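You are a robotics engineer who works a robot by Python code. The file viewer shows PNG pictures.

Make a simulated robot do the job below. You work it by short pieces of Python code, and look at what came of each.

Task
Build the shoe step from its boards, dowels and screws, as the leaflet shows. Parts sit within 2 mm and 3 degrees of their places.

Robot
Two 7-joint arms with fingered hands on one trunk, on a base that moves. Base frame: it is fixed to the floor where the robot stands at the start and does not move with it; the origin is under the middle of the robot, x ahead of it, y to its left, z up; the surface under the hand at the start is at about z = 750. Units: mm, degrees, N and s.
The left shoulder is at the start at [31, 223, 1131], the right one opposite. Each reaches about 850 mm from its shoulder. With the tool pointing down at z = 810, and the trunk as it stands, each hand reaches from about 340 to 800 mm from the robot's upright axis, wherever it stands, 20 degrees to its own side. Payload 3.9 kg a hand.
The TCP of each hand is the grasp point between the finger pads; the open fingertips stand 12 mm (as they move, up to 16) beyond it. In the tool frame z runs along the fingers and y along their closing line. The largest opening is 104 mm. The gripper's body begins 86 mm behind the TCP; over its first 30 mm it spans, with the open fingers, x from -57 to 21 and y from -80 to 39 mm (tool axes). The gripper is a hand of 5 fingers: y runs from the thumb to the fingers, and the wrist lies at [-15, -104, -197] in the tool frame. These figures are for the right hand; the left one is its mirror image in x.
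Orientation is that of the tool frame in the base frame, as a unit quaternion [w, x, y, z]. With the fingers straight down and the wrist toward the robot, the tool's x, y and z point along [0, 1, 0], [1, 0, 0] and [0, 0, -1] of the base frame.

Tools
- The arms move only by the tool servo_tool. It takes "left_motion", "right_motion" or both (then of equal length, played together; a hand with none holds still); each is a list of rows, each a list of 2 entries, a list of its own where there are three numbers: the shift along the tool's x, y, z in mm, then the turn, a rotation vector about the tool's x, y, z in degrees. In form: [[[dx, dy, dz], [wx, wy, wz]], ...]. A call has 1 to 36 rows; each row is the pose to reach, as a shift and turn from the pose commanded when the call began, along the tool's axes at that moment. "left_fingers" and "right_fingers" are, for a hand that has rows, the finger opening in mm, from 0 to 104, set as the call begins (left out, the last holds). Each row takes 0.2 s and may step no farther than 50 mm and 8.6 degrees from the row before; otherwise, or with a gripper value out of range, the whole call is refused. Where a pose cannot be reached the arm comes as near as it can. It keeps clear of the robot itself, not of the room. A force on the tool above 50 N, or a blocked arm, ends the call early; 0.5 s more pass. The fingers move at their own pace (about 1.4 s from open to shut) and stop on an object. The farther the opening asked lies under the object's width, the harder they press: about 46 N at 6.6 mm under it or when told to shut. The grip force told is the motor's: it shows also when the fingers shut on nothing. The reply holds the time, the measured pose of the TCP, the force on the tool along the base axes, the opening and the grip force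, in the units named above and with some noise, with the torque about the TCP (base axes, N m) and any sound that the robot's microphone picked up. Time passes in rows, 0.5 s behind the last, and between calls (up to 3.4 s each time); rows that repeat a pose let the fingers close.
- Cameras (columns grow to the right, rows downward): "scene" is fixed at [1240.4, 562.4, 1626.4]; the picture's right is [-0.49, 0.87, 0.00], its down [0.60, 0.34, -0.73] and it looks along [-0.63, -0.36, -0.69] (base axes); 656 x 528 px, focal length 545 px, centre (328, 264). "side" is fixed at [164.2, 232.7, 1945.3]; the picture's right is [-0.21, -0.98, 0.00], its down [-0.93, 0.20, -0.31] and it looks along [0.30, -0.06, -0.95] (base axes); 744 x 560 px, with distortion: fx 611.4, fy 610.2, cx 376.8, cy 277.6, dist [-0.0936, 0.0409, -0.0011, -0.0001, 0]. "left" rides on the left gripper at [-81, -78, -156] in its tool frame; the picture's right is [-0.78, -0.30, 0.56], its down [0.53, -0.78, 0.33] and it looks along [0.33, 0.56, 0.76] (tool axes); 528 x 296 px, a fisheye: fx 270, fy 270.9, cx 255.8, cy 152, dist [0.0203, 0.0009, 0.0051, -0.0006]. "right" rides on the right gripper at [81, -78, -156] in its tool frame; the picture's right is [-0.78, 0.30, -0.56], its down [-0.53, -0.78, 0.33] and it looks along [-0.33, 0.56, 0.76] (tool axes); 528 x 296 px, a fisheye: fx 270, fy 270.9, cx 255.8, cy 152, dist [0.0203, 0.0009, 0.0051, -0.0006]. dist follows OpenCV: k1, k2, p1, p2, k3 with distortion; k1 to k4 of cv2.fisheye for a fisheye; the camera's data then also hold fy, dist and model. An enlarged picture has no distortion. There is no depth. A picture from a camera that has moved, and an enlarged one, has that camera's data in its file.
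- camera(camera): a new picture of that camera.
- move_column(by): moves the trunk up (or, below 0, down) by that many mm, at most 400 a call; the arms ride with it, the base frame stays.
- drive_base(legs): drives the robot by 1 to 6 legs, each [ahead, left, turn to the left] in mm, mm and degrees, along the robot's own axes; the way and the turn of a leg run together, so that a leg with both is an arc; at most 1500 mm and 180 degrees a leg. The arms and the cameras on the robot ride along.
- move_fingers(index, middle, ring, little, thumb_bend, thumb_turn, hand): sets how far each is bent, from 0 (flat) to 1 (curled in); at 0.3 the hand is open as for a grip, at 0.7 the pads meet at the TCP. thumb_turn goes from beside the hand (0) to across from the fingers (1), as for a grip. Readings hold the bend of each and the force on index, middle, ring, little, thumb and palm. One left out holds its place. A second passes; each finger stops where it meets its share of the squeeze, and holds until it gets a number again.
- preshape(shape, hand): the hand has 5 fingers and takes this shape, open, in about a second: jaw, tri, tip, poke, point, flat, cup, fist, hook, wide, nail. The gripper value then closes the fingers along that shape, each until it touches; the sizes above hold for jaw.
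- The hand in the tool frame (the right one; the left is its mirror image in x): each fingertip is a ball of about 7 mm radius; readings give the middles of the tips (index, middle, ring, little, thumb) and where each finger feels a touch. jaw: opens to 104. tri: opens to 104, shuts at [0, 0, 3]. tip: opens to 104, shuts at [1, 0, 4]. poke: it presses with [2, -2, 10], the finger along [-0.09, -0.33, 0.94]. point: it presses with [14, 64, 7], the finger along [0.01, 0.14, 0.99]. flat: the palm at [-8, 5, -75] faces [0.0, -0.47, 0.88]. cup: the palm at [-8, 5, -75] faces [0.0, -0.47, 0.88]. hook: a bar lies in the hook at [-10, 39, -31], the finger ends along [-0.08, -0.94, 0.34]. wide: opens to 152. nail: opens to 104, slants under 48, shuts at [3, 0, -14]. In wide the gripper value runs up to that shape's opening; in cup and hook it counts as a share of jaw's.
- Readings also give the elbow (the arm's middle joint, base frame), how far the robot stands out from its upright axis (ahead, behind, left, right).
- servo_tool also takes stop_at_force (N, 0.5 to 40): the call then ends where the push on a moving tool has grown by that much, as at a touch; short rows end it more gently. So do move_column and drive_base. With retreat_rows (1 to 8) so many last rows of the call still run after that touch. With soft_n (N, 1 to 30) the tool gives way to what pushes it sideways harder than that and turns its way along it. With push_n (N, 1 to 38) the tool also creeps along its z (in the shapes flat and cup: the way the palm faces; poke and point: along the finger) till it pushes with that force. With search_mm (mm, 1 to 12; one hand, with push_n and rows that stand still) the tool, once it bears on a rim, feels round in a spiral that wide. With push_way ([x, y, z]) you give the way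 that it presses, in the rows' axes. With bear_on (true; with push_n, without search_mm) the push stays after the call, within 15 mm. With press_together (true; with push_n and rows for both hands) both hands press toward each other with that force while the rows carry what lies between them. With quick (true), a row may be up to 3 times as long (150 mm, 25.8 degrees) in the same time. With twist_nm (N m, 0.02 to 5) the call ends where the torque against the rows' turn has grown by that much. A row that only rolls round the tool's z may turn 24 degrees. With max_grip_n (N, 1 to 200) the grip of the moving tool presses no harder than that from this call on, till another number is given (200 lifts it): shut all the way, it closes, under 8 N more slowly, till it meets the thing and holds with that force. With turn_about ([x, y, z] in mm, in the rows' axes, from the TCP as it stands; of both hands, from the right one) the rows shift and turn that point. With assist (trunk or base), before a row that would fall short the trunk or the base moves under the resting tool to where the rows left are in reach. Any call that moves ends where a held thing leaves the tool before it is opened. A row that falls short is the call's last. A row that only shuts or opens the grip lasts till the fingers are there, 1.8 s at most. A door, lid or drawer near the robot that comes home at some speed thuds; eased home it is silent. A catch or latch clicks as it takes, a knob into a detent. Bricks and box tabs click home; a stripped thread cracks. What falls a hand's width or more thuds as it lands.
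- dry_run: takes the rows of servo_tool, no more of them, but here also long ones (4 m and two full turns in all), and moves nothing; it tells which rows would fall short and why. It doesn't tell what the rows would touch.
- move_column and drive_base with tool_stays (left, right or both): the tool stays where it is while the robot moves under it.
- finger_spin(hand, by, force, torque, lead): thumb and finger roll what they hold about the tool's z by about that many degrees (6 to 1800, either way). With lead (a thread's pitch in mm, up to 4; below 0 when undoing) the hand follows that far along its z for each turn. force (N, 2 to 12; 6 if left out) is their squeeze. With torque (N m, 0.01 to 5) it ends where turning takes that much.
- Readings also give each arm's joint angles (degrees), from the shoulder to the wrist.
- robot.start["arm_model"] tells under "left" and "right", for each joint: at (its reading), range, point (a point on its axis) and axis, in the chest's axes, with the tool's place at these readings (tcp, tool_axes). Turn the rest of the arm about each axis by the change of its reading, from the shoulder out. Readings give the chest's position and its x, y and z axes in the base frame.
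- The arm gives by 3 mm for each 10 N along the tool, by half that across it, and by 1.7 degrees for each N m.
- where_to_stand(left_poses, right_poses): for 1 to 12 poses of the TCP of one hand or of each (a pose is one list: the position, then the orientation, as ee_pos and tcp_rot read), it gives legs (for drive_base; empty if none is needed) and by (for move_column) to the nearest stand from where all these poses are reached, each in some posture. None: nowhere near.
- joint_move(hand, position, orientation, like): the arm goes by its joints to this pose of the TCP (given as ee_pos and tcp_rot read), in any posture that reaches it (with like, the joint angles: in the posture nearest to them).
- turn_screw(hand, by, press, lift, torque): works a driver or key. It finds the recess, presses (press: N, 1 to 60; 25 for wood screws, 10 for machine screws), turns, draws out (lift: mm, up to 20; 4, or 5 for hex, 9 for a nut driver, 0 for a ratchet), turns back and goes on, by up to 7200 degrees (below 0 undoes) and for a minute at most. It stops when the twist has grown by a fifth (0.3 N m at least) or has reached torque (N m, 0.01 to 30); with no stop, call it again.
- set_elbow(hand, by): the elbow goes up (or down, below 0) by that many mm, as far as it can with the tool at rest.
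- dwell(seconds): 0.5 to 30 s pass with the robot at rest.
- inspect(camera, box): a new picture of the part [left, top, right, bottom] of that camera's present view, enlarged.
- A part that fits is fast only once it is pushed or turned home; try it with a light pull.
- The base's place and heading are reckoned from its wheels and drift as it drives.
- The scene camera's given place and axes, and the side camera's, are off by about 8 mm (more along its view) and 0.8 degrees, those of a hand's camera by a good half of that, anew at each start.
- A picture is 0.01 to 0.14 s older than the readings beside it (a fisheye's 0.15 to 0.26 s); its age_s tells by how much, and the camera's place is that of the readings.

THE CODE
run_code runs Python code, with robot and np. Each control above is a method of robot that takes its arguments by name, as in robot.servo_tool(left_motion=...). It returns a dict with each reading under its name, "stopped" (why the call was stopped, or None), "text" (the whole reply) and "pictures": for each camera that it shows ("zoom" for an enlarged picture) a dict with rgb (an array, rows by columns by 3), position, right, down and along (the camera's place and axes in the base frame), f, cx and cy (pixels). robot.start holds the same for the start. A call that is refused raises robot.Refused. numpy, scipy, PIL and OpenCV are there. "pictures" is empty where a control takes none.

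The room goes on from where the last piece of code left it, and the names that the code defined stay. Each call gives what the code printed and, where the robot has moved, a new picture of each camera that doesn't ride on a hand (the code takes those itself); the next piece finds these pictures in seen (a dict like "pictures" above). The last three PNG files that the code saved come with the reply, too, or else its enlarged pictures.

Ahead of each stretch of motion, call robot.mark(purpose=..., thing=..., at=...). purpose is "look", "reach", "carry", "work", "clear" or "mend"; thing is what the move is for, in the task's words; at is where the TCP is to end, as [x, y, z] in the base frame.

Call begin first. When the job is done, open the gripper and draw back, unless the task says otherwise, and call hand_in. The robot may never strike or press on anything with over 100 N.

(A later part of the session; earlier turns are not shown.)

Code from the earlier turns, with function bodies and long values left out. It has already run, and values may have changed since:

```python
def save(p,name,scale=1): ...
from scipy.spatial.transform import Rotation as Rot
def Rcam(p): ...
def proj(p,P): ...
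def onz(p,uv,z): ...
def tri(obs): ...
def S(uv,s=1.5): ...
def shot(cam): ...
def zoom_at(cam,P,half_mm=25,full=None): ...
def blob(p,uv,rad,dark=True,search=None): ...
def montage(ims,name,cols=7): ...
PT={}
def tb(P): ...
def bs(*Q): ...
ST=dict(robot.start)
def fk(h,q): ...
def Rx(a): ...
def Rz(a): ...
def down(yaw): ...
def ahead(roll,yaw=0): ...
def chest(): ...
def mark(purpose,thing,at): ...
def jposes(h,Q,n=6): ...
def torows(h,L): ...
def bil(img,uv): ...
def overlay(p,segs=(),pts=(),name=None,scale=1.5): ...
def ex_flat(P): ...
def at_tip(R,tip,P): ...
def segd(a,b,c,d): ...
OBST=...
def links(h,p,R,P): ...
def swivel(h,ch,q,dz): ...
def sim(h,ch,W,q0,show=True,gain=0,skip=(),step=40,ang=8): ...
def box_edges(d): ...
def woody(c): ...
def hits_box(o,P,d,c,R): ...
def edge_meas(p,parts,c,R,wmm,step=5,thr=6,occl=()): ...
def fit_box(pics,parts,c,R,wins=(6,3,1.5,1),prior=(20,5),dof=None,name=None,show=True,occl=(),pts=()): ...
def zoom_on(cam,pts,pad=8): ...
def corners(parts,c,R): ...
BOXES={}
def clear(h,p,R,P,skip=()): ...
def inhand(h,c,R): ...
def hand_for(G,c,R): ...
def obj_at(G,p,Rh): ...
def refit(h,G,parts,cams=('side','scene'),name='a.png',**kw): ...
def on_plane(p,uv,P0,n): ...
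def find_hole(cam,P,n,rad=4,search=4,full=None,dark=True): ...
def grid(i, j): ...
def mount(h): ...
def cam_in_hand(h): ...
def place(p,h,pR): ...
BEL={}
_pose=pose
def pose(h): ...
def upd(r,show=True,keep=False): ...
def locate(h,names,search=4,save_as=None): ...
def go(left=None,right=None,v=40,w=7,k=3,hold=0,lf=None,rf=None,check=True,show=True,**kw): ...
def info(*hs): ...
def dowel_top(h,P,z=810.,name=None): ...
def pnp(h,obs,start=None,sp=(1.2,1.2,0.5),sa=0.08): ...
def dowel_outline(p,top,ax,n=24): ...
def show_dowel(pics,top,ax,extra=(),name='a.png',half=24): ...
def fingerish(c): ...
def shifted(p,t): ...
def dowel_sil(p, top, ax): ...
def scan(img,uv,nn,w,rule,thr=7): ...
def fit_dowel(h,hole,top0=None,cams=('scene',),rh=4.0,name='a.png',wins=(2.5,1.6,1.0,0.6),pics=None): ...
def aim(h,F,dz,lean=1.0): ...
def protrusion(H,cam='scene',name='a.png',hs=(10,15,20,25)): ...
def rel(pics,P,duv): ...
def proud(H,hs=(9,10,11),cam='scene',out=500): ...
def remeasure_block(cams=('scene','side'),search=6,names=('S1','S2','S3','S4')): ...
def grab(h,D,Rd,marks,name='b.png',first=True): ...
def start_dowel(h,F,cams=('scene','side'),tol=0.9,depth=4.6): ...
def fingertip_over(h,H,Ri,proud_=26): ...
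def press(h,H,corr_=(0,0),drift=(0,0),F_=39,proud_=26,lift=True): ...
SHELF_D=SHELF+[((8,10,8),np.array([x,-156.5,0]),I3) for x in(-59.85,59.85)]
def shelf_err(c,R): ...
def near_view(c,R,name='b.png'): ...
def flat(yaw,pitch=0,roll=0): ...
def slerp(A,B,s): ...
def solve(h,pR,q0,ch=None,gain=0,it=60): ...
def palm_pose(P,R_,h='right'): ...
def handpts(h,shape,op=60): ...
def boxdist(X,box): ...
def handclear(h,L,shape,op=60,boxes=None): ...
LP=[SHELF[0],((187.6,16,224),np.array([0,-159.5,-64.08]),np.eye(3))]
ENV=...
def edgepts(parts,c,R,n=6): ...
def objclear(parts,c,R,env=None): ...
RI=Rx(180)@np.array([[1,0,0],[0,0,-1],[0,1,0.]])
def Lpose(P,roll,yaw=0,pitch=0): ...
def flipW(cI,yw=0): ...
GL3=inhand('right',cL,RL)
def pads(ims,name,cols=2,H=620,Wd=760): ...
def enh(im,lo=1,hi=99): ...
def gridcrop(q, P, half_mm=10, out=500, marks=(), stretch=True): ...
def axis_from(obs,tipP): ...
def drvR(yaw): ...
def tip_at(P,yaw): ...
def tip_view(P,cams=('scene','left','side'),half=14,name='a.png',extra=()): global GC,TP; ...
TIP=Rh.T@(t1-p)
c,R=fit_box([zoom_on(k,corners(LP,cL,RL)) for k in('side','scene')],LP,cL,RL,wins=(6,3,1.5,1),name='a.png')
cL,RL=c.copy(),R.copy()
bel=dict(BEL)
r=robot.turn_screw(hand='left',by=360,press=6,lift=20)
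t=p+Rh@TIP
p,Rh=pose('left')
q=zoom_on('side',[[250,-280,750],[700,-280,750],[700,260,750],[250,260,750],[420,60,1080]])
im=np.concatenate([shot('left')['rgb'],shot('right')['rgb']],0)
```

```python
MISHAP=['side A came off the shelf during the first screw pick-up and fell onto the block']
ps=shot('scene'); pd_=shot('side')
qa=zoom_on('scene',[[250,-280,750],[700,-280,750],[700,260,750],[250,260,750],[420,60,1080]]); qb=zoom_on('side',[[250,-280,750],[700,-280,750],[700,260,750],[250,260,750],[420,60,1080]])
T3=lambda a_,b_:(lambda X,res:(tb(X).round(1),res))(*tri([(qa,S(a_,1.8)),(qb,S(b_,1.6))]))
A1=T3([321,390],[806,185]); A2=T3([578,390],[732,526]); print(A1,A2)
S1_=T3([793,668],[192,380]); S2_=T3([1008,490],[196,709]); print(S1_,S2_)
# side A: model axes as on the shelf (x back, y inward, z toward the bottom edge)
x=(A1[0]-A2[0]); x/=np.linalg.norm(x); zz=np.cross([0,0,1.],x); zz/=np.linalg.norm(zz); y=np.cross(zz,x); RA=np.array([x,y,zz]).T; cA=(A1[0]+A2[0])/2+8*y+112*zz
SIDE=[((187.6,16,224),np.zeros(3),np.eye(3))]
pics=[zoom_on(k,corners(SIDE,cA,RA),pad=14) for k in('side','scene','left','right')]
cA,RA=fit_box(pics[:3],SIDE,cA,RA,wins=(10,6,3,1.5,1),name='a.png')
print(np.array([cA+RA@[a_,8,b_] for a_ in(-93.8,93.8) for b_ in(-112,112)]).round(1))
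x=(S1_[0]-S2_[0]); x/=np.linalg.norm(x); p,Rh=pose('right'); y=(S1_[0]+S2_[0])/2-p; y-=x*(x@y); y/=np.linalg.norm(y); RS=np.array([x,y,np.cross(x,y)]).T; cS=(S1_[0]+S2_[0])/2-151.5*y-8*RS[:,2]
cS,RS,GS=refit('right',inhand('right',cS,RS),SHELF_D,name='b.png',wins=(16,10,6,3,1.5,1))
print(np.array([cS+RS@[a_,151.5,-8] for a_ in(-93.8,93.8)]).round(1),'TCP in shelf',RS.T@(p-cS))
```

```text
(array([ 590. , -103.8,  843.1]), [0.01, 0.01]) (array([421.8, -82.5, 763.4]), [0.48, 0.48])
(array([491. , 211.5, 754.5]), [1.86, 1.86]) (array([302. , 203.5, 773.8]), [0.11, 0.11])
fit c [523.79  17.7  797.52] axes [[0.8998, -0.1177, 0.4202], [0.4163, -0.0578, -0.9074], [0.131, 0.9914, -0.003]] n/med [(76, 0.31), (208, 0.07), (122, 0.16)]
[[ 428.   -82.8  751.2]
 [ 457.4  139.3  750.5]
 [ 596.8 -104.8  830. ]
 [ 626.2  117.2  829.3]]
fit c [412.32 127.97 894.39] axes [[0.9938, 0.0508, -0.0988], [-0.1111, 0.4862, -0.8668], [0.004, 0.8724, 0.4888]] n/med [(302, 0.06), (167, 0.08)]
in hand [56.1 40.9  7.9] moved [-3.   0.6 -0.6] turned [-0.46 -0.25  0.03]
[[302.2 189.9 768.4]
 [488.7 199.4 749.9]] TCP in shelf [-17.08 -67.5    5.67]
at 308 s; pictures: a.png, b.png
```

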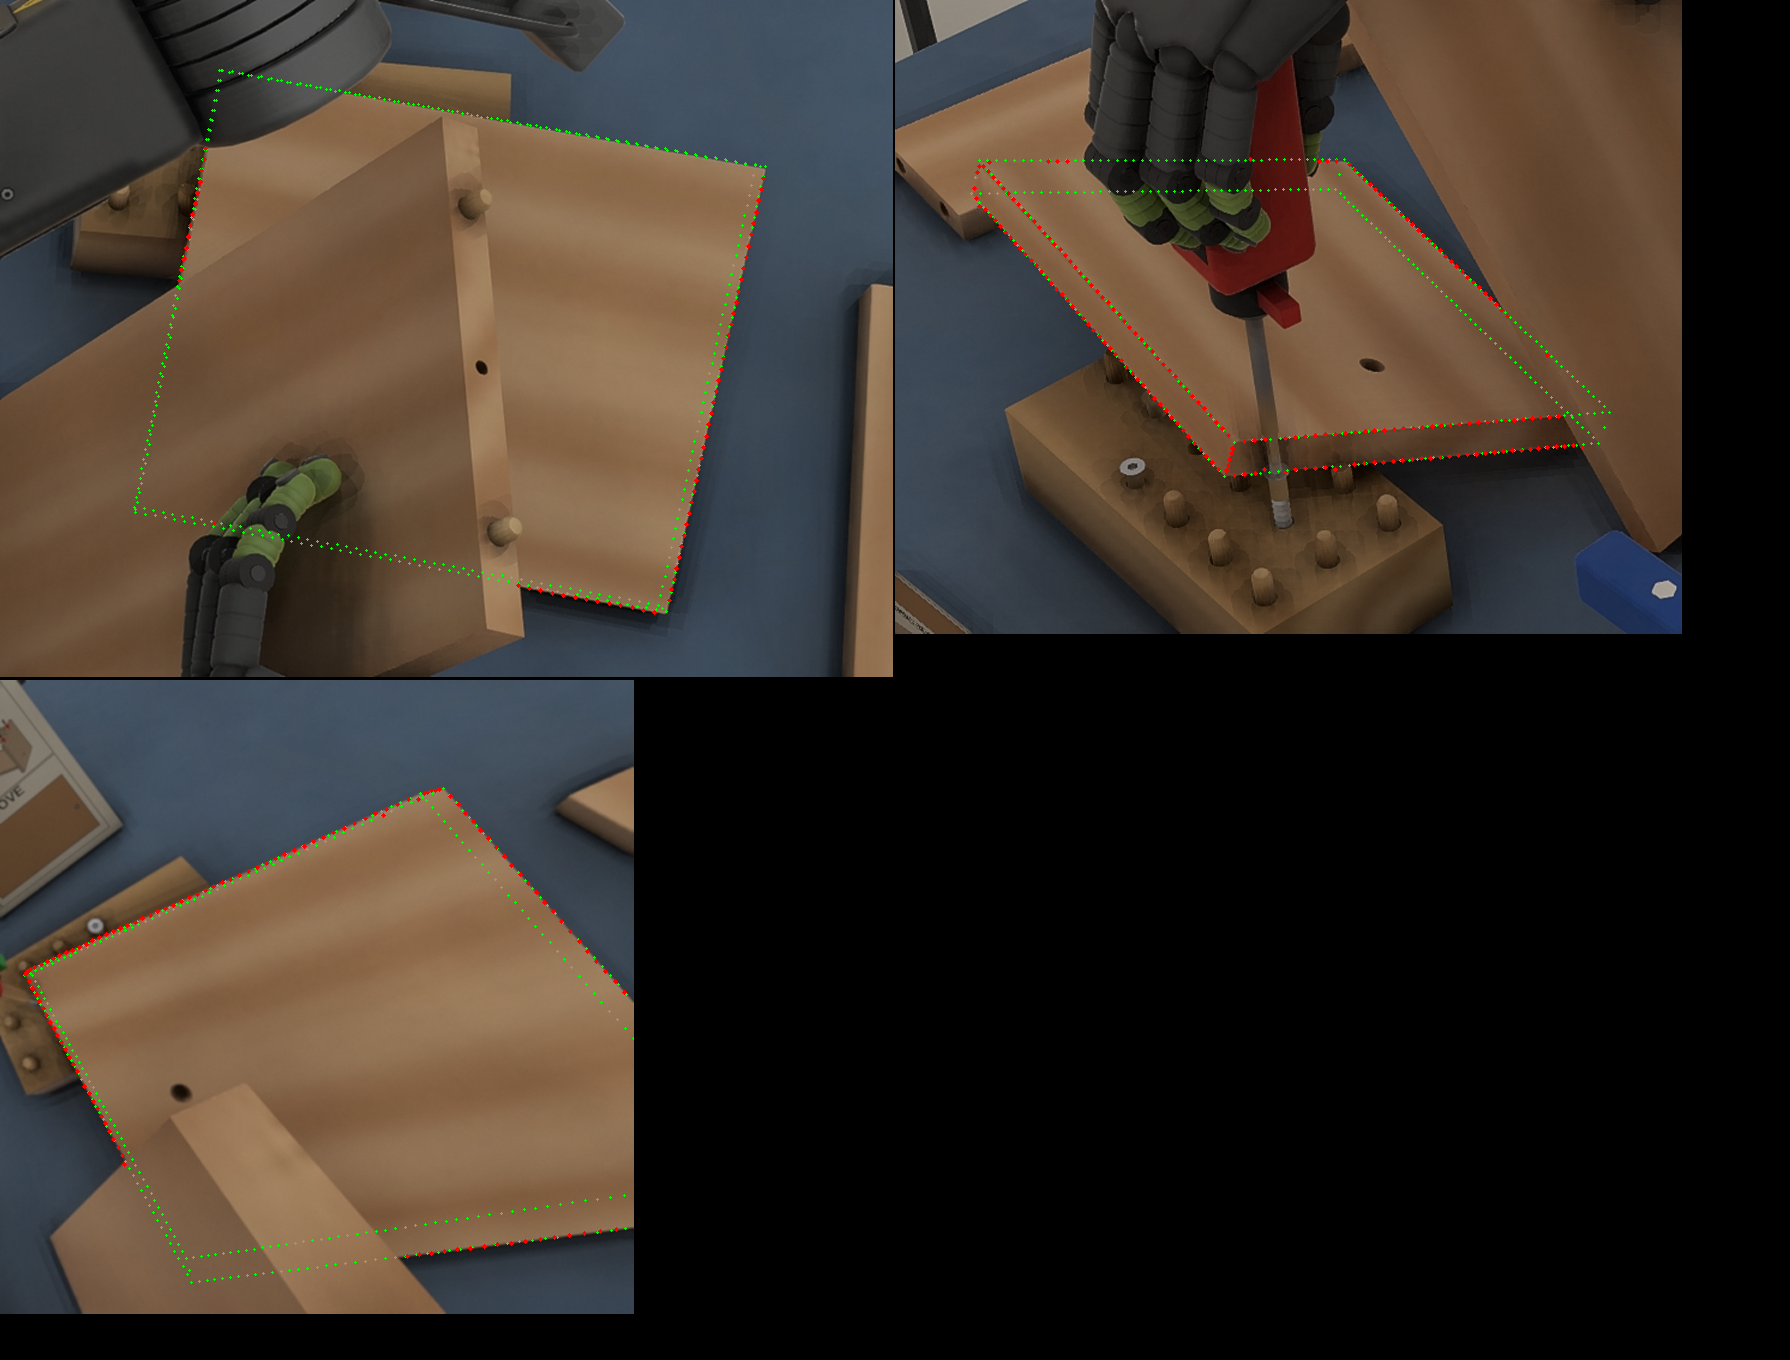

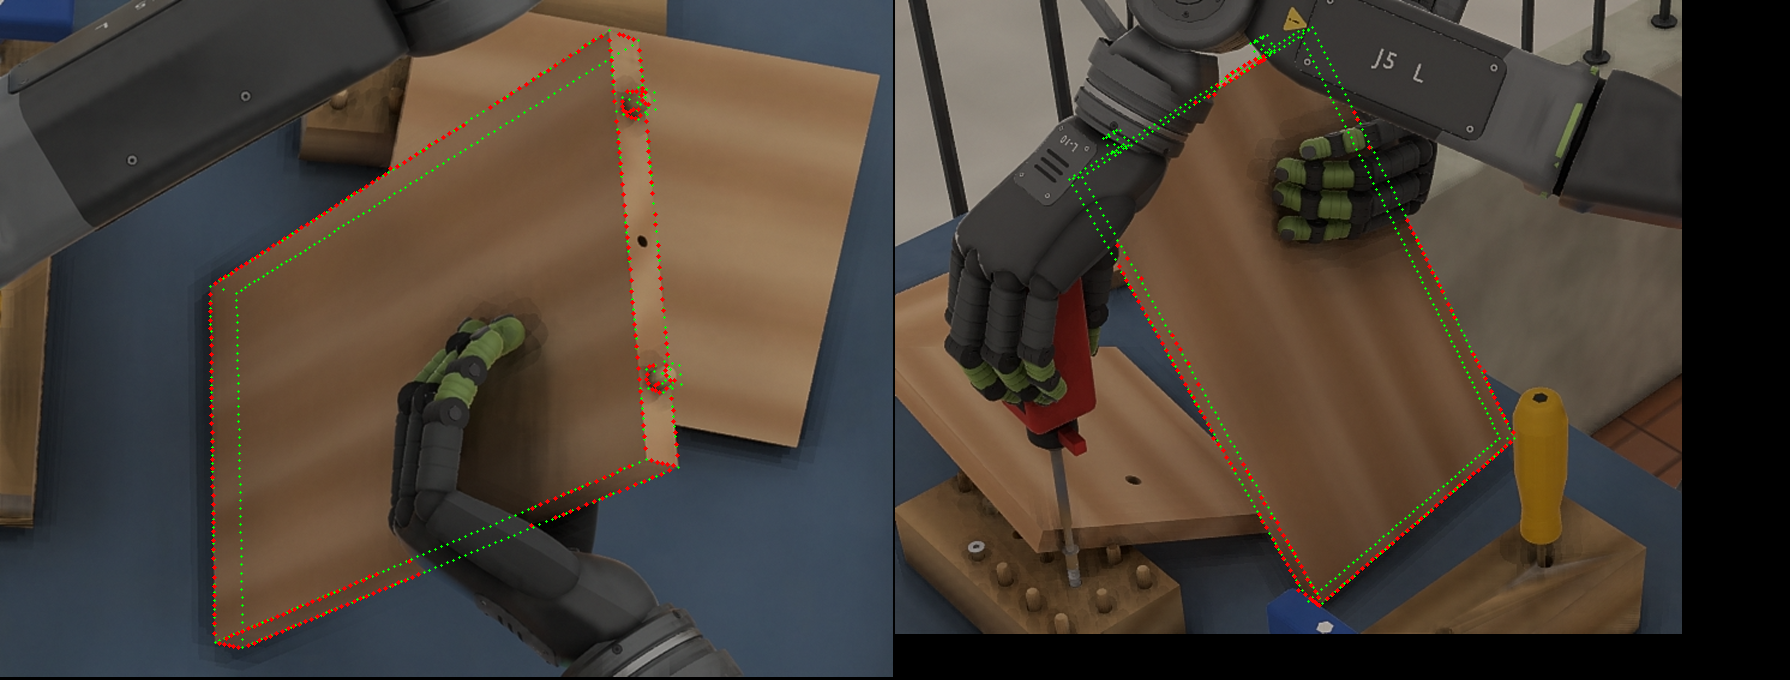

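```python
locate('left',['S4','key','B_f','B_s','B_b'],save_as='c.png')
p,Rh=pose('left'); t=p+Rh@TIP; print(t)
TP=[zoom_at('scene',bs(t+[0,0,-5]),30),place(zoom_at('left',bs(t),25),'left',pose('left'))]
edge=[cA+RA@[x,y,112] for x in(55,65,75,85) for y in(-8,8)]
GC=[gridcrop(q,t+[0,0,-8],26,760,[(t,(255,0,0)),(tb(PT['S2'])*[1,1,0]+[0,0,795],(0,255,0))]+[(e_,(0,255,255)) for e_ in edge],stretch=False) for q in TP]; montage([g[0] for g in GC],'a.png',2)
remeasure=lambda n,cam:(lambda q:(lambda k:tb(onz(q,[blob(q,proj(q,PT[n])[0],4.6*k,False,6*k)[0]],805.3))[0]-tb(PT[n]))(q['f']/((PT[n]-q['position'])@Rcam(q))[2]))(zoom_at(cam,PT[n],20))
print('S4 moved',remeasure('S4','scene'))
```

```text
pnp left off the reading [-0.56 -1.27  0.49  0.04 -0.    0.16] res [0.05 0.04]
left at [603.16 126.15 970.29]
[606.66 124.95 822.26]
S4 moved [ 0.33  0.77 -0.21]
at 308 s; pictures: c.png, a.png
```

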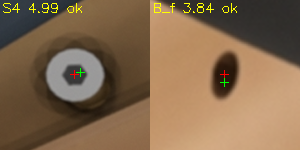

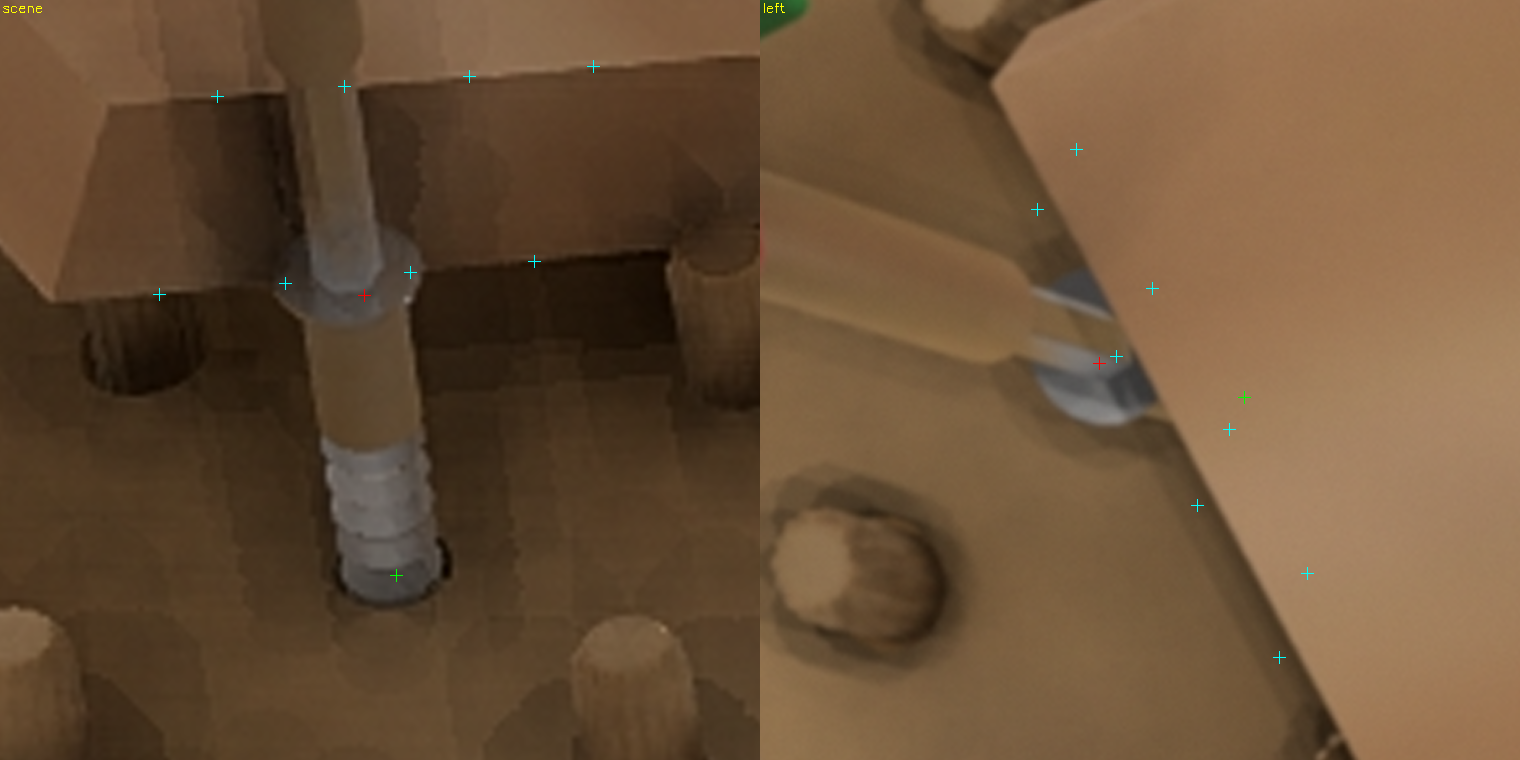

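```python
mark('carry','screw on the bit, out of the way',[560,300,1130])
p,Rh=pose('left')
go(left=[(p+[0,0.7,8],Rh),(p+[0,1.0,26],Rh),(p+[0,4,48],Rh)],v=6,k=2,hold=1)
p,Rh=pose('left'); t=p+Rh@TIP
pads([zoom_at('scene',bs(t+[0,0,-25]),45)['rgb'],zoom_at('left',bs(t+[0,0,-15]),30)['rgb']],'a.png')
```

```text
t=310.1  {'right_touch': [[7.8, 6.9, 4.9], [-6.9, -5.7, 3.5], None, None, [18.2, -5.8, -1.0]]}
left p [ 603.2  130.2 1018.3] read-p [2.2 0.2 0.6] dR [-0.   0.  -0.2] F [ 0.1 -0.3 -3. ] M [-0.01  0.02  0.02] gap 24.3 grip 45.9 ff [26.7, 15.8, 0.1, 0.1, 42.7, 0.0] q [58, -1, -51, 74, 12, -88, 52] elb [ 345.  403. 1106.]
at 310 s; pictures: scene, side, a.png
```

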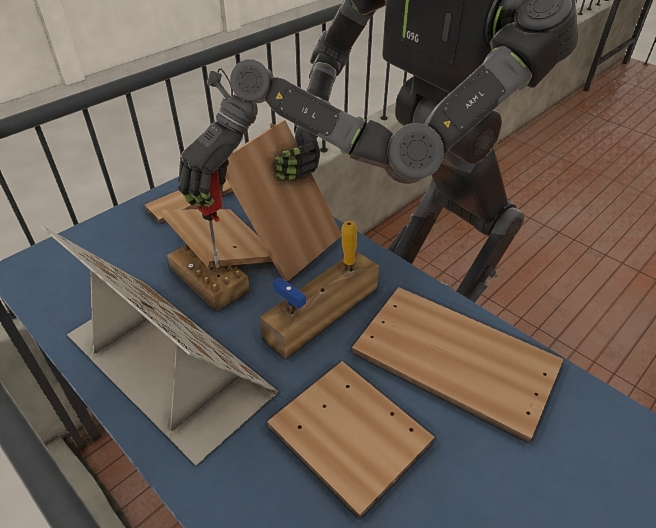

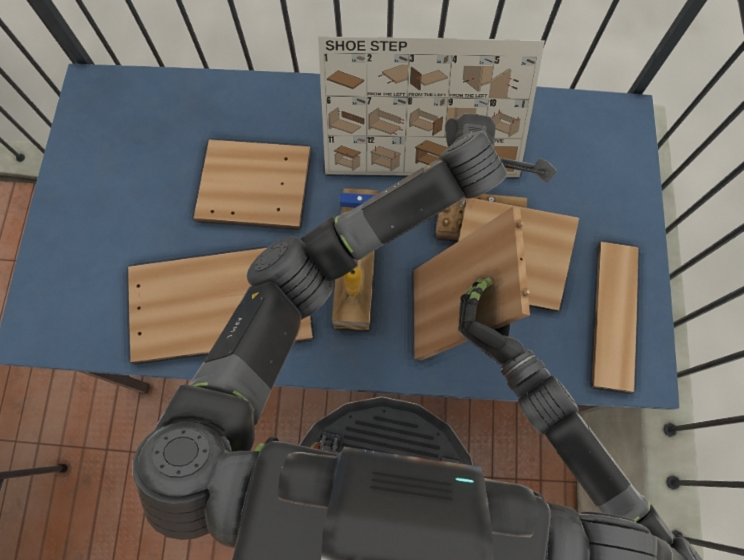

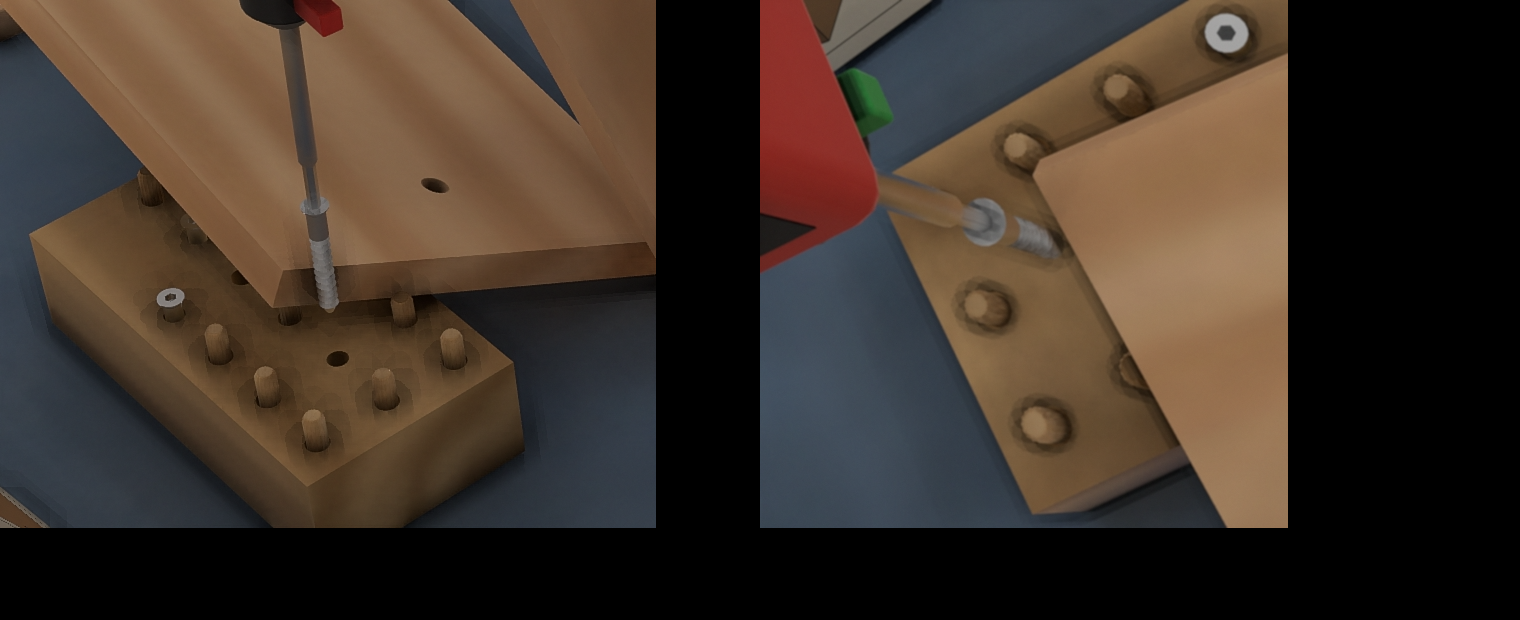

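```python
BOXES.clear(); BOXES['rail']=ENV['rail']; OBST_DRV=OBST.pop('drv',None) or globals().get('OBST_DRV')
ch=chest(); q0=np.array(ST['right_joint angles']); p,Rh=pose('right')
cT=np.array([425,200,901.5]); RT_=RI.copy()
# right: upright, release, up and over, to the side's top edge
pS,RSh=hand_for((np.array([62,10.,14]),Rx(0)@GL3[1]),cT,RT_)
GA=(np.array([-54.,0,50]),np.eye(3)); pa,Ra=hand_for(GA,cA,RA); print('grasp',pa)
cAM=cT+RT_@LP[1][1]; pm,Rm=hand_for(GA,cAM,RT_); print('mated',pm)
W=[(pS,RSh),(pS+[-15,-5,150],RSh),(np.array([430,60,1120.]),Rz(25)@Rx(-25)@RSh),(np.array([500,-80,1020.]),slerp(Rz(25)@Rx(-25)@RSh,Ra,0.7)),(pa-Ra[:,2]*90+[0,0,30],Ra),(pa-Ra[:,2]*80,Ra),(pa,Ra),(pa+[-15,0,45],Ra),(np.array([520,-30,1000.]),slerp(Ra,Rm,0.7)),(pm+[10,-70,45],Rm),(pm+[0,0,25],Rm),(pm,Rm)]
q,log=sim('right',ch,[(p,Rh)]+W,q0,step=25)
print('left')
ULN=np.array([57,0,-100.])
for yaw in(-30,-45):
    Ru=ahead(-90,yaw); pu=at_tip(Ru,ULN,[425,205,1069])
    Wl=[(np.array([590,200,1090.]),down(-10)),(np.array([560,330,1170.]),down(-15)),(np.array([560,260,1200.]),slerp(down(-15),Ru,0.5)),(pu+[0,20,50],Ru),(pu,Ru),(pu+[0,0,50],Ru),(np.array([480,200,1290.]),slerp(down(-40),Ru,0.5)),(np.array([425,200,1280.]),down(-40))]
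    q,log=sim('left',ch,[pose('left')]+Wl,ST['left_joint angles'],step=25)
```

```text
grasp [565.83 -38.23 820.36]
mated [ 479.     85.92 1061.  ]
  [410. 203. 964.] [ -4  22 -43 120  -3 -18 -85] err 0.0 elbow [-21. -85. 960.] clear (88, 'hand', 'sdrv')
  [ 395.  198. 1114.] [  7  19 -42 141   4 -48 -84] err 8.7 elbow [ 42. -80. 960.] clear (97, 'hand', 'sdrv')
  [ 430.   60. 1120.] [  42   70  -53  129   97  -25 -147] err 10.1 elbow [  54. -292. 1184.] clear (81, 'elbow', 'handrail')
  [ 500.  -80. 1020.] [  97   57 -136   77    9   50 -121] err 95.8 elbow [ 157. -269. 1277.] clear (76, 'elbow', 'handrail')
  [ 554. -127.  851.] [  63   32 -125   21   14   69 -153] err 34.7 elbow [ 230. -172. 1131.] clear (27, 'hand', 'rail')
  [ 555. -118.  821.] [  61   31 -125   21   15   66 -155] err 45.6 elbow [ 228. -165. 1119.] clear (-3, 'hand', 'rail')
  [566. -38. 820.] [  61   24 -125   21   15   61 -153] err 38.4 elbow [ 246. -133. 1110.] clear (-3, 'hand', 'rail')
  [551. -38. 865.] [  68   31 -126   35   14   58 -153] err 0.0 elbow [ 243. -169. 1149.] clear (36, 'hand', 'table')
  [ 520.  -30. 1000.] [  95   39 -140   60    4   63 -127] err 0.0 elbow [ 236. -211. 1277.] clear (78, 'hand', 'rail')
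  [ 489.   16. 1106.] [ 114   42 -144   78    0   63 -110] err 0.0 elbow [ 211. -218. 1356.] clear (141, 'wrist', 'handrail')
  [ 479.   86. 1086.] [ 112   38 -142   87    1   51 -108] err 0.0 elbow [ 228. -203. 1356.] clear (234, 'wrist', 'handrail')
  [ 479.   86. 1061.] [ 109   37 -142   86    1   50 -111] err 0.0 elbow [ 234. -202. 1341.] clear (225, 'hand', 'block')
left
  [ 590.  200. 1090.] [ 61   8 -44  88  23 -99  42] err 0.0 elbow [ 361.  455. 1126.] clear (117, 'elbow', 'sdrv')
  [ 560.  330. 1170.] [  62   24  -30  104   39 -110   32] err 0.0 elbow [ 357.  548. 1145.] clear (155, 'elbow', 'sdrv')
  [ 560.  260. 1200.] [ 42  14 -25 124   7 -92  73] err 0.0 elbow [ 303.  503. 1046.] clear (145, 'elbow', 'sdrv')
  [ 512.  175. 1176.] [ 16 -10 -44 115 -66 -71 133] err 0.0 elbow [158. 376. 967.] clear (130, 'elbow', 'sdrv')
  [ 512.  155. 1126.] [ 14  -9 -46 107 -71 -69 144] err 0.0 elbow [145. 384. 961.] clear (158, 'elbow', 'table')
  [ 512.  155. 1176.] [ 17 -13 -45 111 -68 -71 135] err 0.0 elbow [159. 362. 972.] clear (160, 'elbow', 'table')
  [ 480.  200. 1290.] [  51   -2  -22  131    7 -106   60] err 0.0 elbow [ 327.  406. 1080.] clear (89, 'elbow', 'sdrv')
  [ 425.  200. 1280.] [  86   15  -44  109   67 -112   45] err 0.0 elbow [ 393.  490. 1264.] clear (106, 'elbow', 'sdrv')
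  [ 590.  200. 1090.] [ 61   8 -44  88  23 -99  42] err 0.0 elbow [ 361.  455. 1126.] clear (117, 'elbow', 'sdrv')
  [ 560.  330. 1170.] [  62   24  -30  104   39 -110   32] err 0.0 elbow [ 357.  548. 1145.] clear (155, 'elbow', 'sdrv')
  [ 560.  260. 1200.] [ 43  15 -19 121  18 -90  67] err 0.0 elbow [ 304.  507. 1048.] clear (149, 'elbow', 'sdrv')
  [ 496.  154. 1176.] [  7 -14 -36 122 -50 -53 117] err 0.0 elbow [107. 363. 960.] clear (133, 'elbow', 'sdrv')
  [ 496.  134. 1126.] [  3 -14 -37 114 -59 -45 127] err 0.0 elbow [ 83. 367. 956.] clear (164, 'hand', 'sdrv')
  [ 496.  134. 1176.] [  7 -17 -37 118 -53 -52 118] err 0.0 elbow [105. 348. 965.] clear (180, 'elbow', 'table')
  [ 480.  200. 1290.] [  53    0  -18  128   20 -105   60] err 0.0 elbow [ 335.  422. 1087.] clear (91, 'elbow', 'sdrv')
  [ 425.  200. 1280.] [  86   15  -44  109   67 -112   45] err 0.0 elbow [ 393.  490. 1264.] clear (117, 'elbow', 'sdrv')
at 310 s; pictures: none, as the robot has not moved
```

```python
def show_sol(h,pR,seeds,ch,skip=()):
    for s in seeds:
        q,e=solve(h,pR,s,ch); t,R_,P,A_=fk(h,q); Pw=ch[0]+P@ch[1].T
        print('  ',q.round(0).astype(int),'err %.1f'%e,'elbow',Pw[3].round(0),'wrist',Pw[5].round(0),clear(h,pR[0],pR[1],Pw,skip))
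for dz in(0,-100,-150):
    ch2=(ch[0]+[0,0,dz],ch[1]); print(dz,'grasp'); show_sol('right',(pa,Ra),[[30,15,-20,60,90,-85,25],[40,40,-60,60,120,-85,25]],ch2)
    print(' pre'); show_sol('right',(pa-Ra[:,2]*80,Ra),[[30,15,-20,60,90,-85,25]],ch2)
    print(' mated'); show_sol('right',(pm,Rm),[[50,15,-20,100,70,-85,45],[60,40,-60,100,120,-85,45]],ch2)
```

```text
0 grasp
   [ 52  16 -17   5  88 -73  33] err 17.9 elbow [ 251. -101. 1091.] wrist [ 471. -216.  918.] (13, 'hand', 'table')
   [ 53  18 -53   5 125 -72  32] err 17.7 elbow [ 250.  -98. 1089.] wrist [ 470. -217.  917.] (13, 'hand', 'table')
 pre
   [ 52  23 -17   5  88 -79  31] err 44.3 elbow [ 238. -133. 1099.] wrist [ 445. -278.  933.] (-3, 'hand', 'rail')
 mated
   [  37   19  -10   85   81 -106  115] err 0.0 elbow [ 191. -109. 1034.] wrist [ 464. -111. 1166.] (201, 'elbow', 'handrail')
   [ 63  47 -68  85 121 -69 108] err 0.0 elbow [ 186. -232. 1169.] wrist [ 464. -111. 1165.] (138, 'elbow', 'handrail')
-100 grasp
   [ 41  24 -15  44  85 -79  60] err 0.0 elbow [ 197. -137.  957.] wrist [ 483. -226.  909.] (13, 'hand', 'table')
   [ 51  36 -56  44 122 -64  57] err 0.0 elbow [ 198. -185. 1003.] wrist [ 483. -226.  909.] (13, 'hand', 'table')
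 pre
   [ 53  27 -15  20  86 -85  44] err 0.0 elbow [ 228. -156. 1008.] wrist [ 473. -305.  910.] (-3, 'hand', 'rail')
 mated
   [  47   19   -9   89   86 -112  128] err 0.0 elbow [ 229. -115.  974.] wrist [ 464. -111. 1166.] (143, 'elbow', 'rail')
   [ 73  48 -66  89 125 -75 117] err 0.0 elbow [ 195. -239. 1110.] wrist [ 464. -111. 1166.] (98, 'elbow', 'handrail')
-150 grasp
   [ 41  27 -15  54  85 -81  69] err 0.0 elbow [ 190. -150.  910.] wrist [ 483. -226.  909.] (13, 'hand', 'table')
   [ 53  41 -56  54 121 -64  65] err 0.0 elbow [ 187. -207.  971.] wrist [ 483. -226.  909.] (13, 'hand', 'table')
 pre
   [ 48  31 -14  38  88 -87  58] err 0.0 elbow [ 202. -173.  944.] wrist [ 473. -305.  910.] (-3, 'hand', 'rail')
 mated
   [  54   21  -12   88   92 -112  133] err 0.0 elbow [ 246. -128.  956.] wrist [ 464. -111. 1166.] (121, 'elbow', 'rail')
   [ 79  47 -65  88 127 -78 122] err 0.0 elbow [ 202. -238. 1082.] wrist [ 464. -111. 1166.] (86, 'elbow', 'handrail')
at 310 s; pictures: none, as the robot has not moved
```

```python
BEL.pop('right',None)
go(left=[(np.array([600,165,1070.]),down(-8)),(np.array([570,290,1160.]),down(-12)),(np.array([540,400,1195.]),down(-15))],v=25,w=4)
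p,Rh=pose('right')
cS,RS,GS=refit('right',GS,SHELF_D,name=None,wins=(5,3,1.5,1))
# rigid swing about the foot: lean 10 deg, foot level, square to the table
Rt=Rx(10)@RI; foot=np.array([425,192,750.]); ct=foot-Rt@[0,151.5,-8]
pt,Rht=hand_for(GS,ct+[0,0,-1],Rt); print(pt,np.degrees(Rot.from_matrix(Rht@Rh.T).as_rotvec()))
W=[]
for s in(0.25,0.5,0.75,1):
    R_=slerp(RS,Rt,s); f0=cS+RS@[93.8,151.5,-8]; f1=ct+Rt@[93.8,151.5,-8]; f=f0+(f1-f0)*s+[0,0,4*np.sin(np.pi*s)-s]; W.append(hand_for(GS,f-R_@[93.8,151.5,-8],R_))
q,log=sim('right',chest(),[(p,Rh)]+W,ST['right_joint angles'],step=25)
mark('mend','shelf board, stood upright again',pt)
go(right=W,v=12,w=3,hold=1)
cS,RS,GS=refit('right',GS,SHELF_D,name='a.png',wins=(20,12,8,5,3,1.5,1),prior=(30,15))
E=np.array([cS+RS@[x,151.5,-8] for x in(-93.8,93.8)]); print(E,ST['right_fingertips'])
```

```text
t=314.3  {'right_touch': [[7.9, 7.2, 5.4], [-6.3, -6.2, 4.6], None, None, [18.8, -5.6, -0.5]]}
left p [ 540.  400. 1195.] read-p [ 0.5  1.5 -1.4] dR [-0.1 -0.2 -0.1] F [-0.2  0.1 -2.2] M [0.01 0.   0.02] gap 24.4 grip 46.0 ff [26.6, 15.6, 0.0, 0.0, 42.1, 0.0] q [69, 43, -37, 110, 57, -103, 37] elb [ 330.  644. 1194.]
fit c [412.42 128.67 894.56] axes [[0.9941, 0.0484, -0.0974], [-0.1086, 0.4849, -0.8678], [0.0052, 0.8733, 0.4872]] n/med [(304, 0.08), (277, 0.15)]
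in hand [56.  43.7  7.9] moved [-0.1  2.8 -0.1] turned [0.26 0.38 1.39]
[407.6  166.63 968.5 ] [-19.16  -6.    -1.81]
  [404. 115. 967.] [ -7  37 -37 124   1 -13 -83] err 0.0 elbow [ -37. -161. 1001.] clear (133, 'cam', 'table')
  [405. 132. 971.] [ -6  34 -39 125  -3 -18 -86] err 0.0 elbow [ -32. -145.  991.] clear (142, 'cam', 'table')
  [406. 149. 972.] [ -5  30 -41 125  -7 -23 -90] err 0.0 elbow [ -28. -127.  980.] clear (130, 'hand', 'sdrv')
  [408. 167. 968.] [ -5  26 -43 124 -12 -26 -93] err 0.0 elbow [ -25. -107.  970.] clear (113, 'hand', 'sdrv')
t=316.5  {'right_touch': [[8.5, 7.3, 4.6], [-7.0, -5.8, 4.2], None, None, [18.0, -6.0, -0.8]]}
right p [407.6 166.6 968.5] read-p [0.3 1.2 1.6] dR [0.4 0.1 0.1] F [-1.2 -0.4 -0.8] M [ 0.08 -0.06  0.01] gap 0.2 grip 45.9 ff [37.5, 10.9, 0.0, 0.0, 56.0, 9.1] q [-4, 26, -44, 124, -12, -26, -92] elb [ -20. -108.  971.]
fit c [423.97 174.34 901.19] axes [[1.0, 0.0025, -0.0036], [-0.0039, 0.182, -0.9833], [-0.0018, 0.9833, 0.182]] n/med [(282, 0.06), (221, 0.06)]
in hand [54.1 43.4  7. ] moved [-1.9 -0.3 -0.8] turned [-0.18  0.14  0.5 ]
[[329.58 193.81 751.1 ]
 [517.18 194.28 750.44]] [[5.8, 10.0, 5.5], [-9.7, -3.1, -0.9], [-25.8, -5.8, -3.3], [-42.7, 0.7, -13.2], [20.7, -8.4, -0.8]]
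at 317 s; pictures: scene, side, a.png
```

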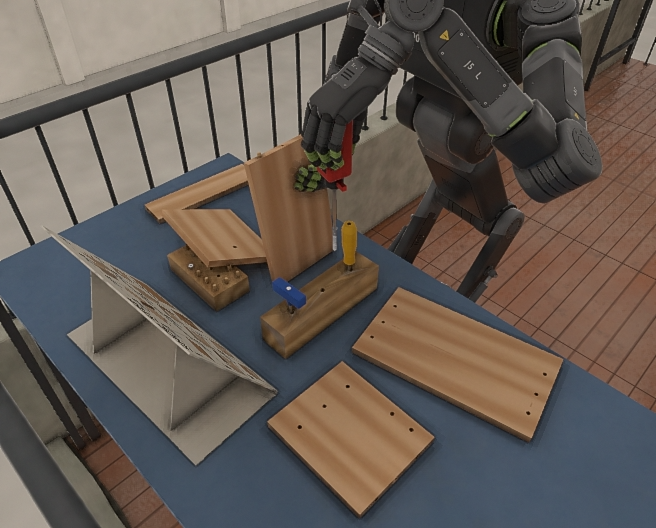

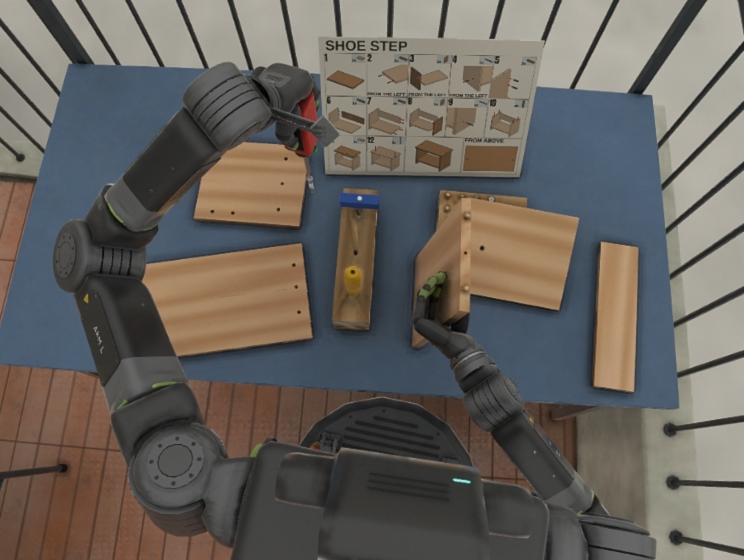

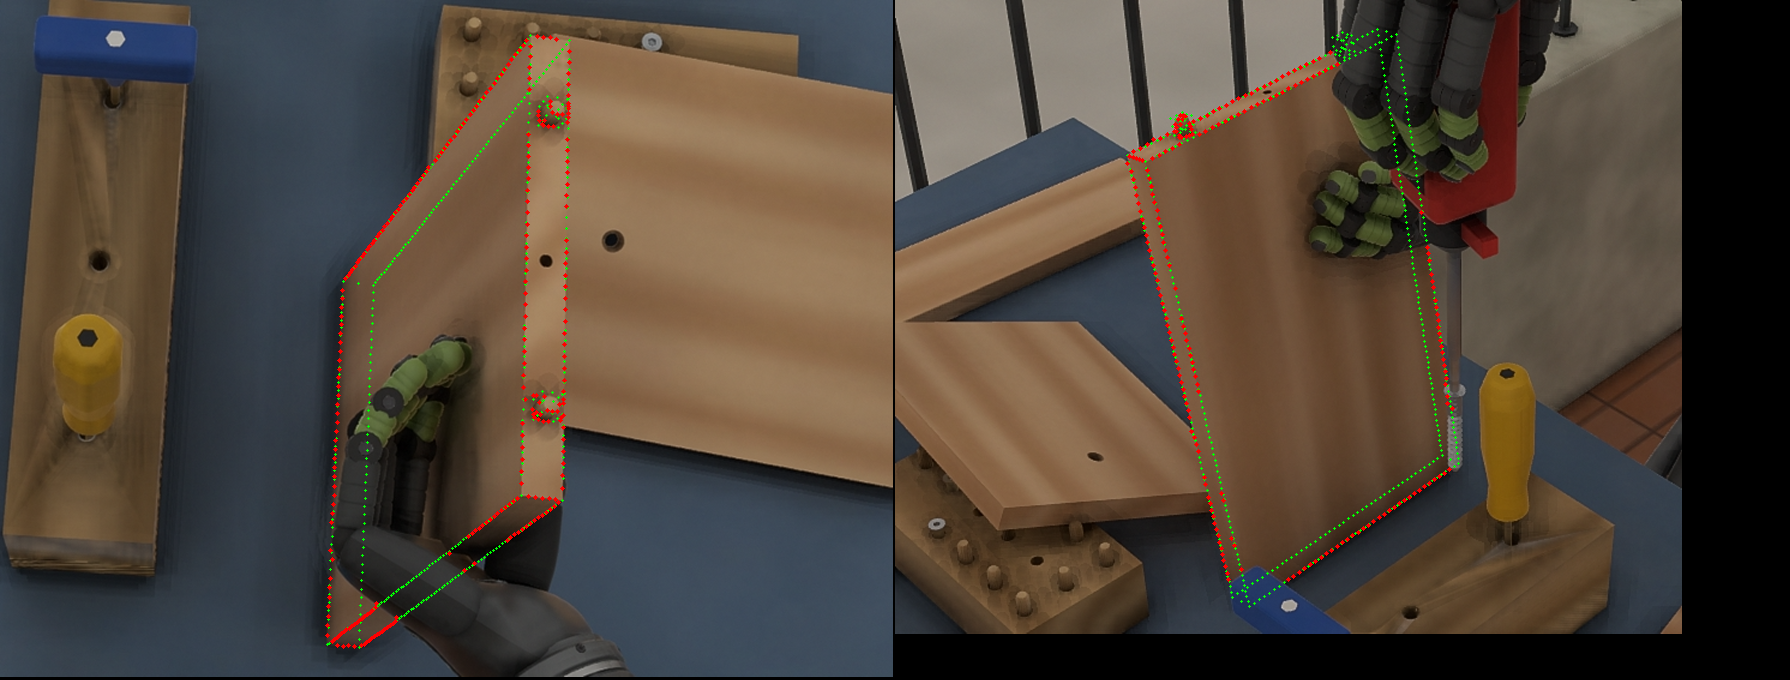

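```python
p,Rh=pose('right'); e0=E.mean(0); ti=np.array([5.8,10.0,5.5]); th0=np.degrees(np.arcsin(RS[1,1])); Xi=p+Rh@ti
print('twist',np.degrees(np.arctan2(GS[1][1,1],GS[1][0,1])))
W=[]
for s,a,b in((0.25,4,2),(0.5,7.5,10),(0.75,9.5,21),(1,th0,32)):
    Xs=Xi-RS[:,1]*7*np.radians(b); Xn=e0+Rx(-a)@(Xs-e0)+[0,0,-min(1,2*s)*5]; Rn=Rx(b-a)@Rh; W.append((Xn-Rn@ti,Rn))
go(right=W,v=6,w=2.5,hold=1)
c=e0+Rx(-th0)@(cS-e0); R=Rx(-th0)@RS
cS,RS,GS=refit('right',inhand('right',c,R),SHELF_D,name='a.png',wins=(16,8,5,3,1.5,1),prior=(30,15))
E=np.array([cS+RS@[x,151.5,-8] for x in(-93.8,93.8)]); print(E,ST['right_fingertips'],'lean',np.degrees(RS[1,1]))
```

```text
twist 42.6146572846494
t=319.9  {'right_touch': [[7.1, 4.6, 4.7], [-9.8, 0.0, 2.4], [-24.8, -4.4, -0.1], None, [12.4, -10.2, 1.9]]}
right p [407.6 201.8 965.4] read-p [-0.4  2.3  3.3] dR [-1.1  0.1 -0.3] F [-1.9 -2.4  2.1] M [-0.62  0.01 -0.14] gap 1.8 grip 45.9 ff [20.4, 18.8, 8.5, 0.0, 50.5, 0.0] q [-10, 17, -40, 117, -13, -11, -84] elb [-43. -56. 954.]
fit c [426.86 202.55 902.45] axes [[0.9954, -0.0954, 0.0003], [0.0068, 0.0677, -0.9977], [0.0952, 0.9931, 0.068]] n/med [(241, 0.08), (239, 0.06)]
in hand [63.3 13.7 11.7] moved [0.  0.7 2.9] turned [5.93 0.93 3.23]
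[[333.75 213.81 750.72]
 [520.5  195.91 750.78]] [[6.6, 9.0, 4.8], [-10.9, 4.6, 2.3], [-26.7, 0.0, -0.7], [-42.7, 0.7, -13.2], [14.0, -13.8, 0.3]] lean 3.8775440524399976
at 320 s; pictures: scene, side, a.png
```

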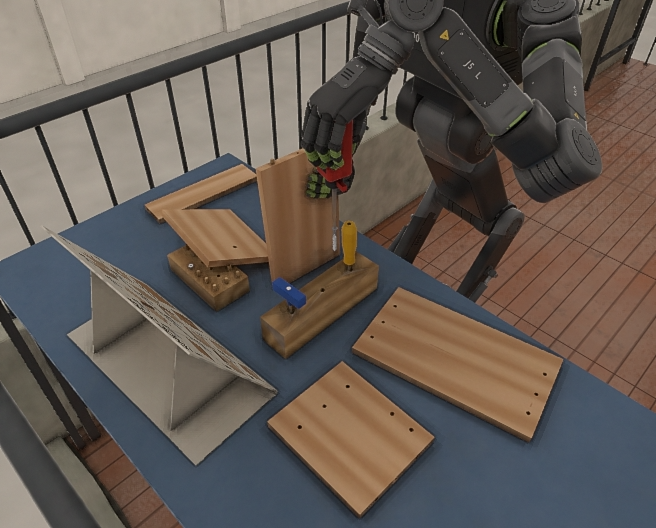

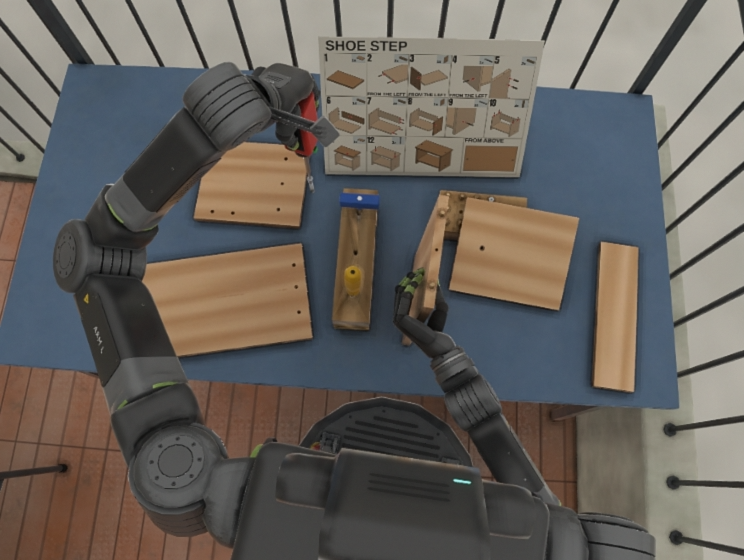

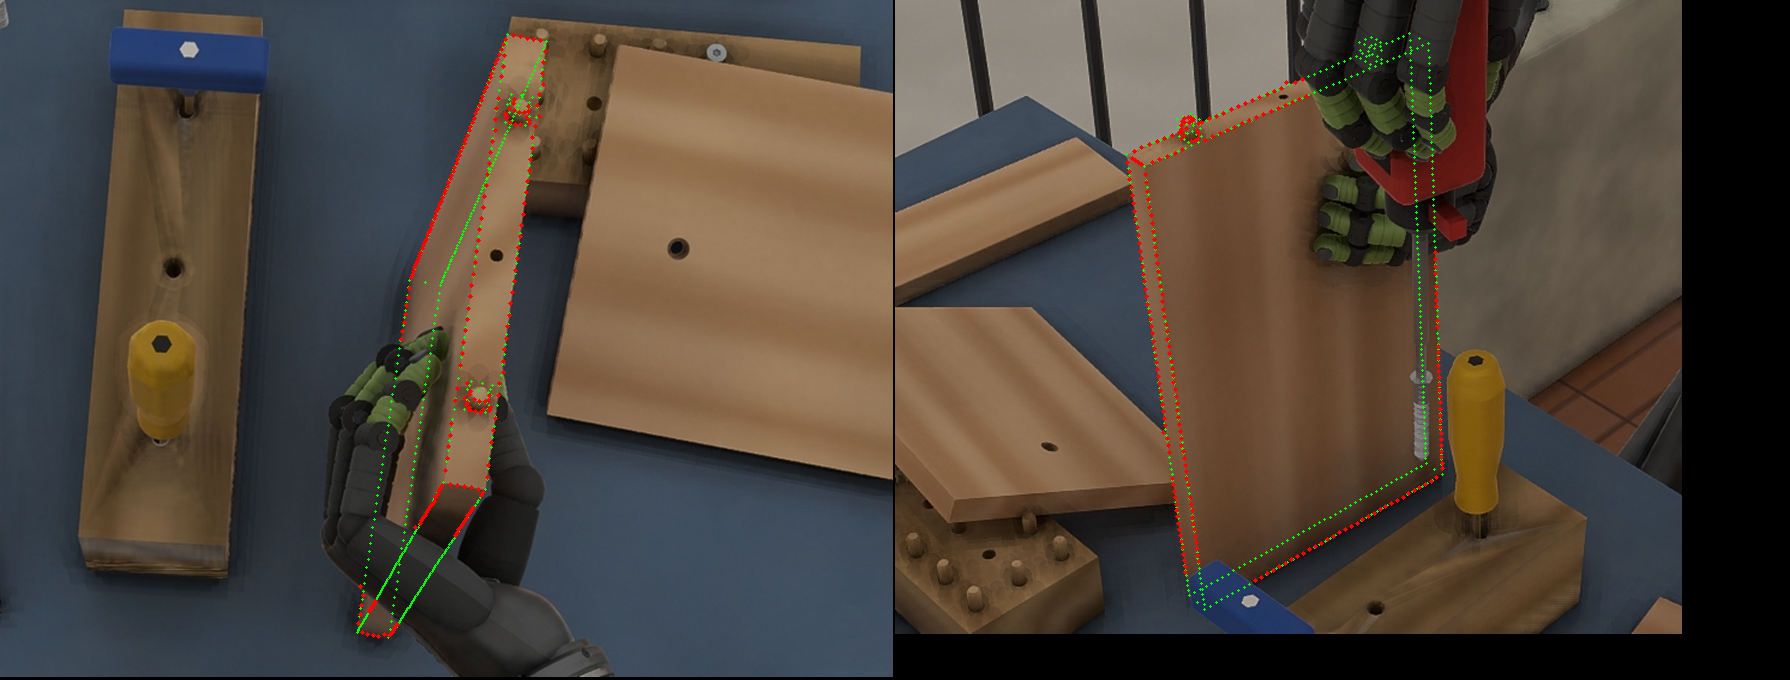

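```python
p,Rh=pose('right'); nS=RS[:,2]*[1,1,0]; nS/=np.linalg.norm(nS)
go(right=[(p+nS*5+[0,0,1],Rh),(p+nS*11+[0,0,2],Rz(-3)@Rx(-4)@Rh)],v=3,w=1.5,k=1,hold=3,rf=0,max_grip_n=8)
cS,RS,GS=refit('right',inhand('right',cS+nS*8,RS),SHELF_D,name='a.png',wins=(12,8,5,3,1.5,1),prior=(30,15))
E=np.array([cS+RS@[x,151.5,-8] for x in(-93.8,93.8)]); print(E,ST['right_fingertips'],'lean',np.degrees(np.arcsin(RS[2,2])))
```

```text
t=322.7  {'left_mean force': [-0.02, -0.01, -3.32], 'right_mean force': [-0.07, -0.33, -5.41], 'right_touch': [[7.7, 4.9, 4.4], [-9.4, 0.0, 2.8], [-24.6, -5.6, -0.5], None, [8.6, -11.1, 3.7]]}
right p [408.7 212.8 967.4] read-p [-0.7  0.9  2.7] dR [-0.1 -0.   0.4] F [-0.1 -1.7 -3.2] M [-0.03  0.08 -0.04] gap 5.2 grip 8.0 ff [3.3, 3.6, 1.5, 0.0, 9.1, 0.5] q [-11, 13, -40, 117, -17, -14, -87] elb [-50. -30. 952.]
fit c [428.27 212.63 902.32] axes [[0.9912, -0.1323, 0.0007], [0.0116, 0.081, -0.9967], [0.1318, 0.9879, 0.0818]] n/med [(235, 0.06), (229, 0.07)]
in hand [64.3 18.6 11.5] moved [-0.4  2.2  0.4] turned [2.15 0.52 0.53]
[[335.99 229.41 750.6 ]
 [521.94 204.58 750.74]] [[5.7, 9.6, 5.3], [-12.1, 3.9, 3.5], [-26.9, -1.1, -1.3], [-42.6, 2.2, -12.4], [11.1, -16.0, 3.1]] lean 4.690656269375917
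at 323 s; pictures: scene, side, a.png
```

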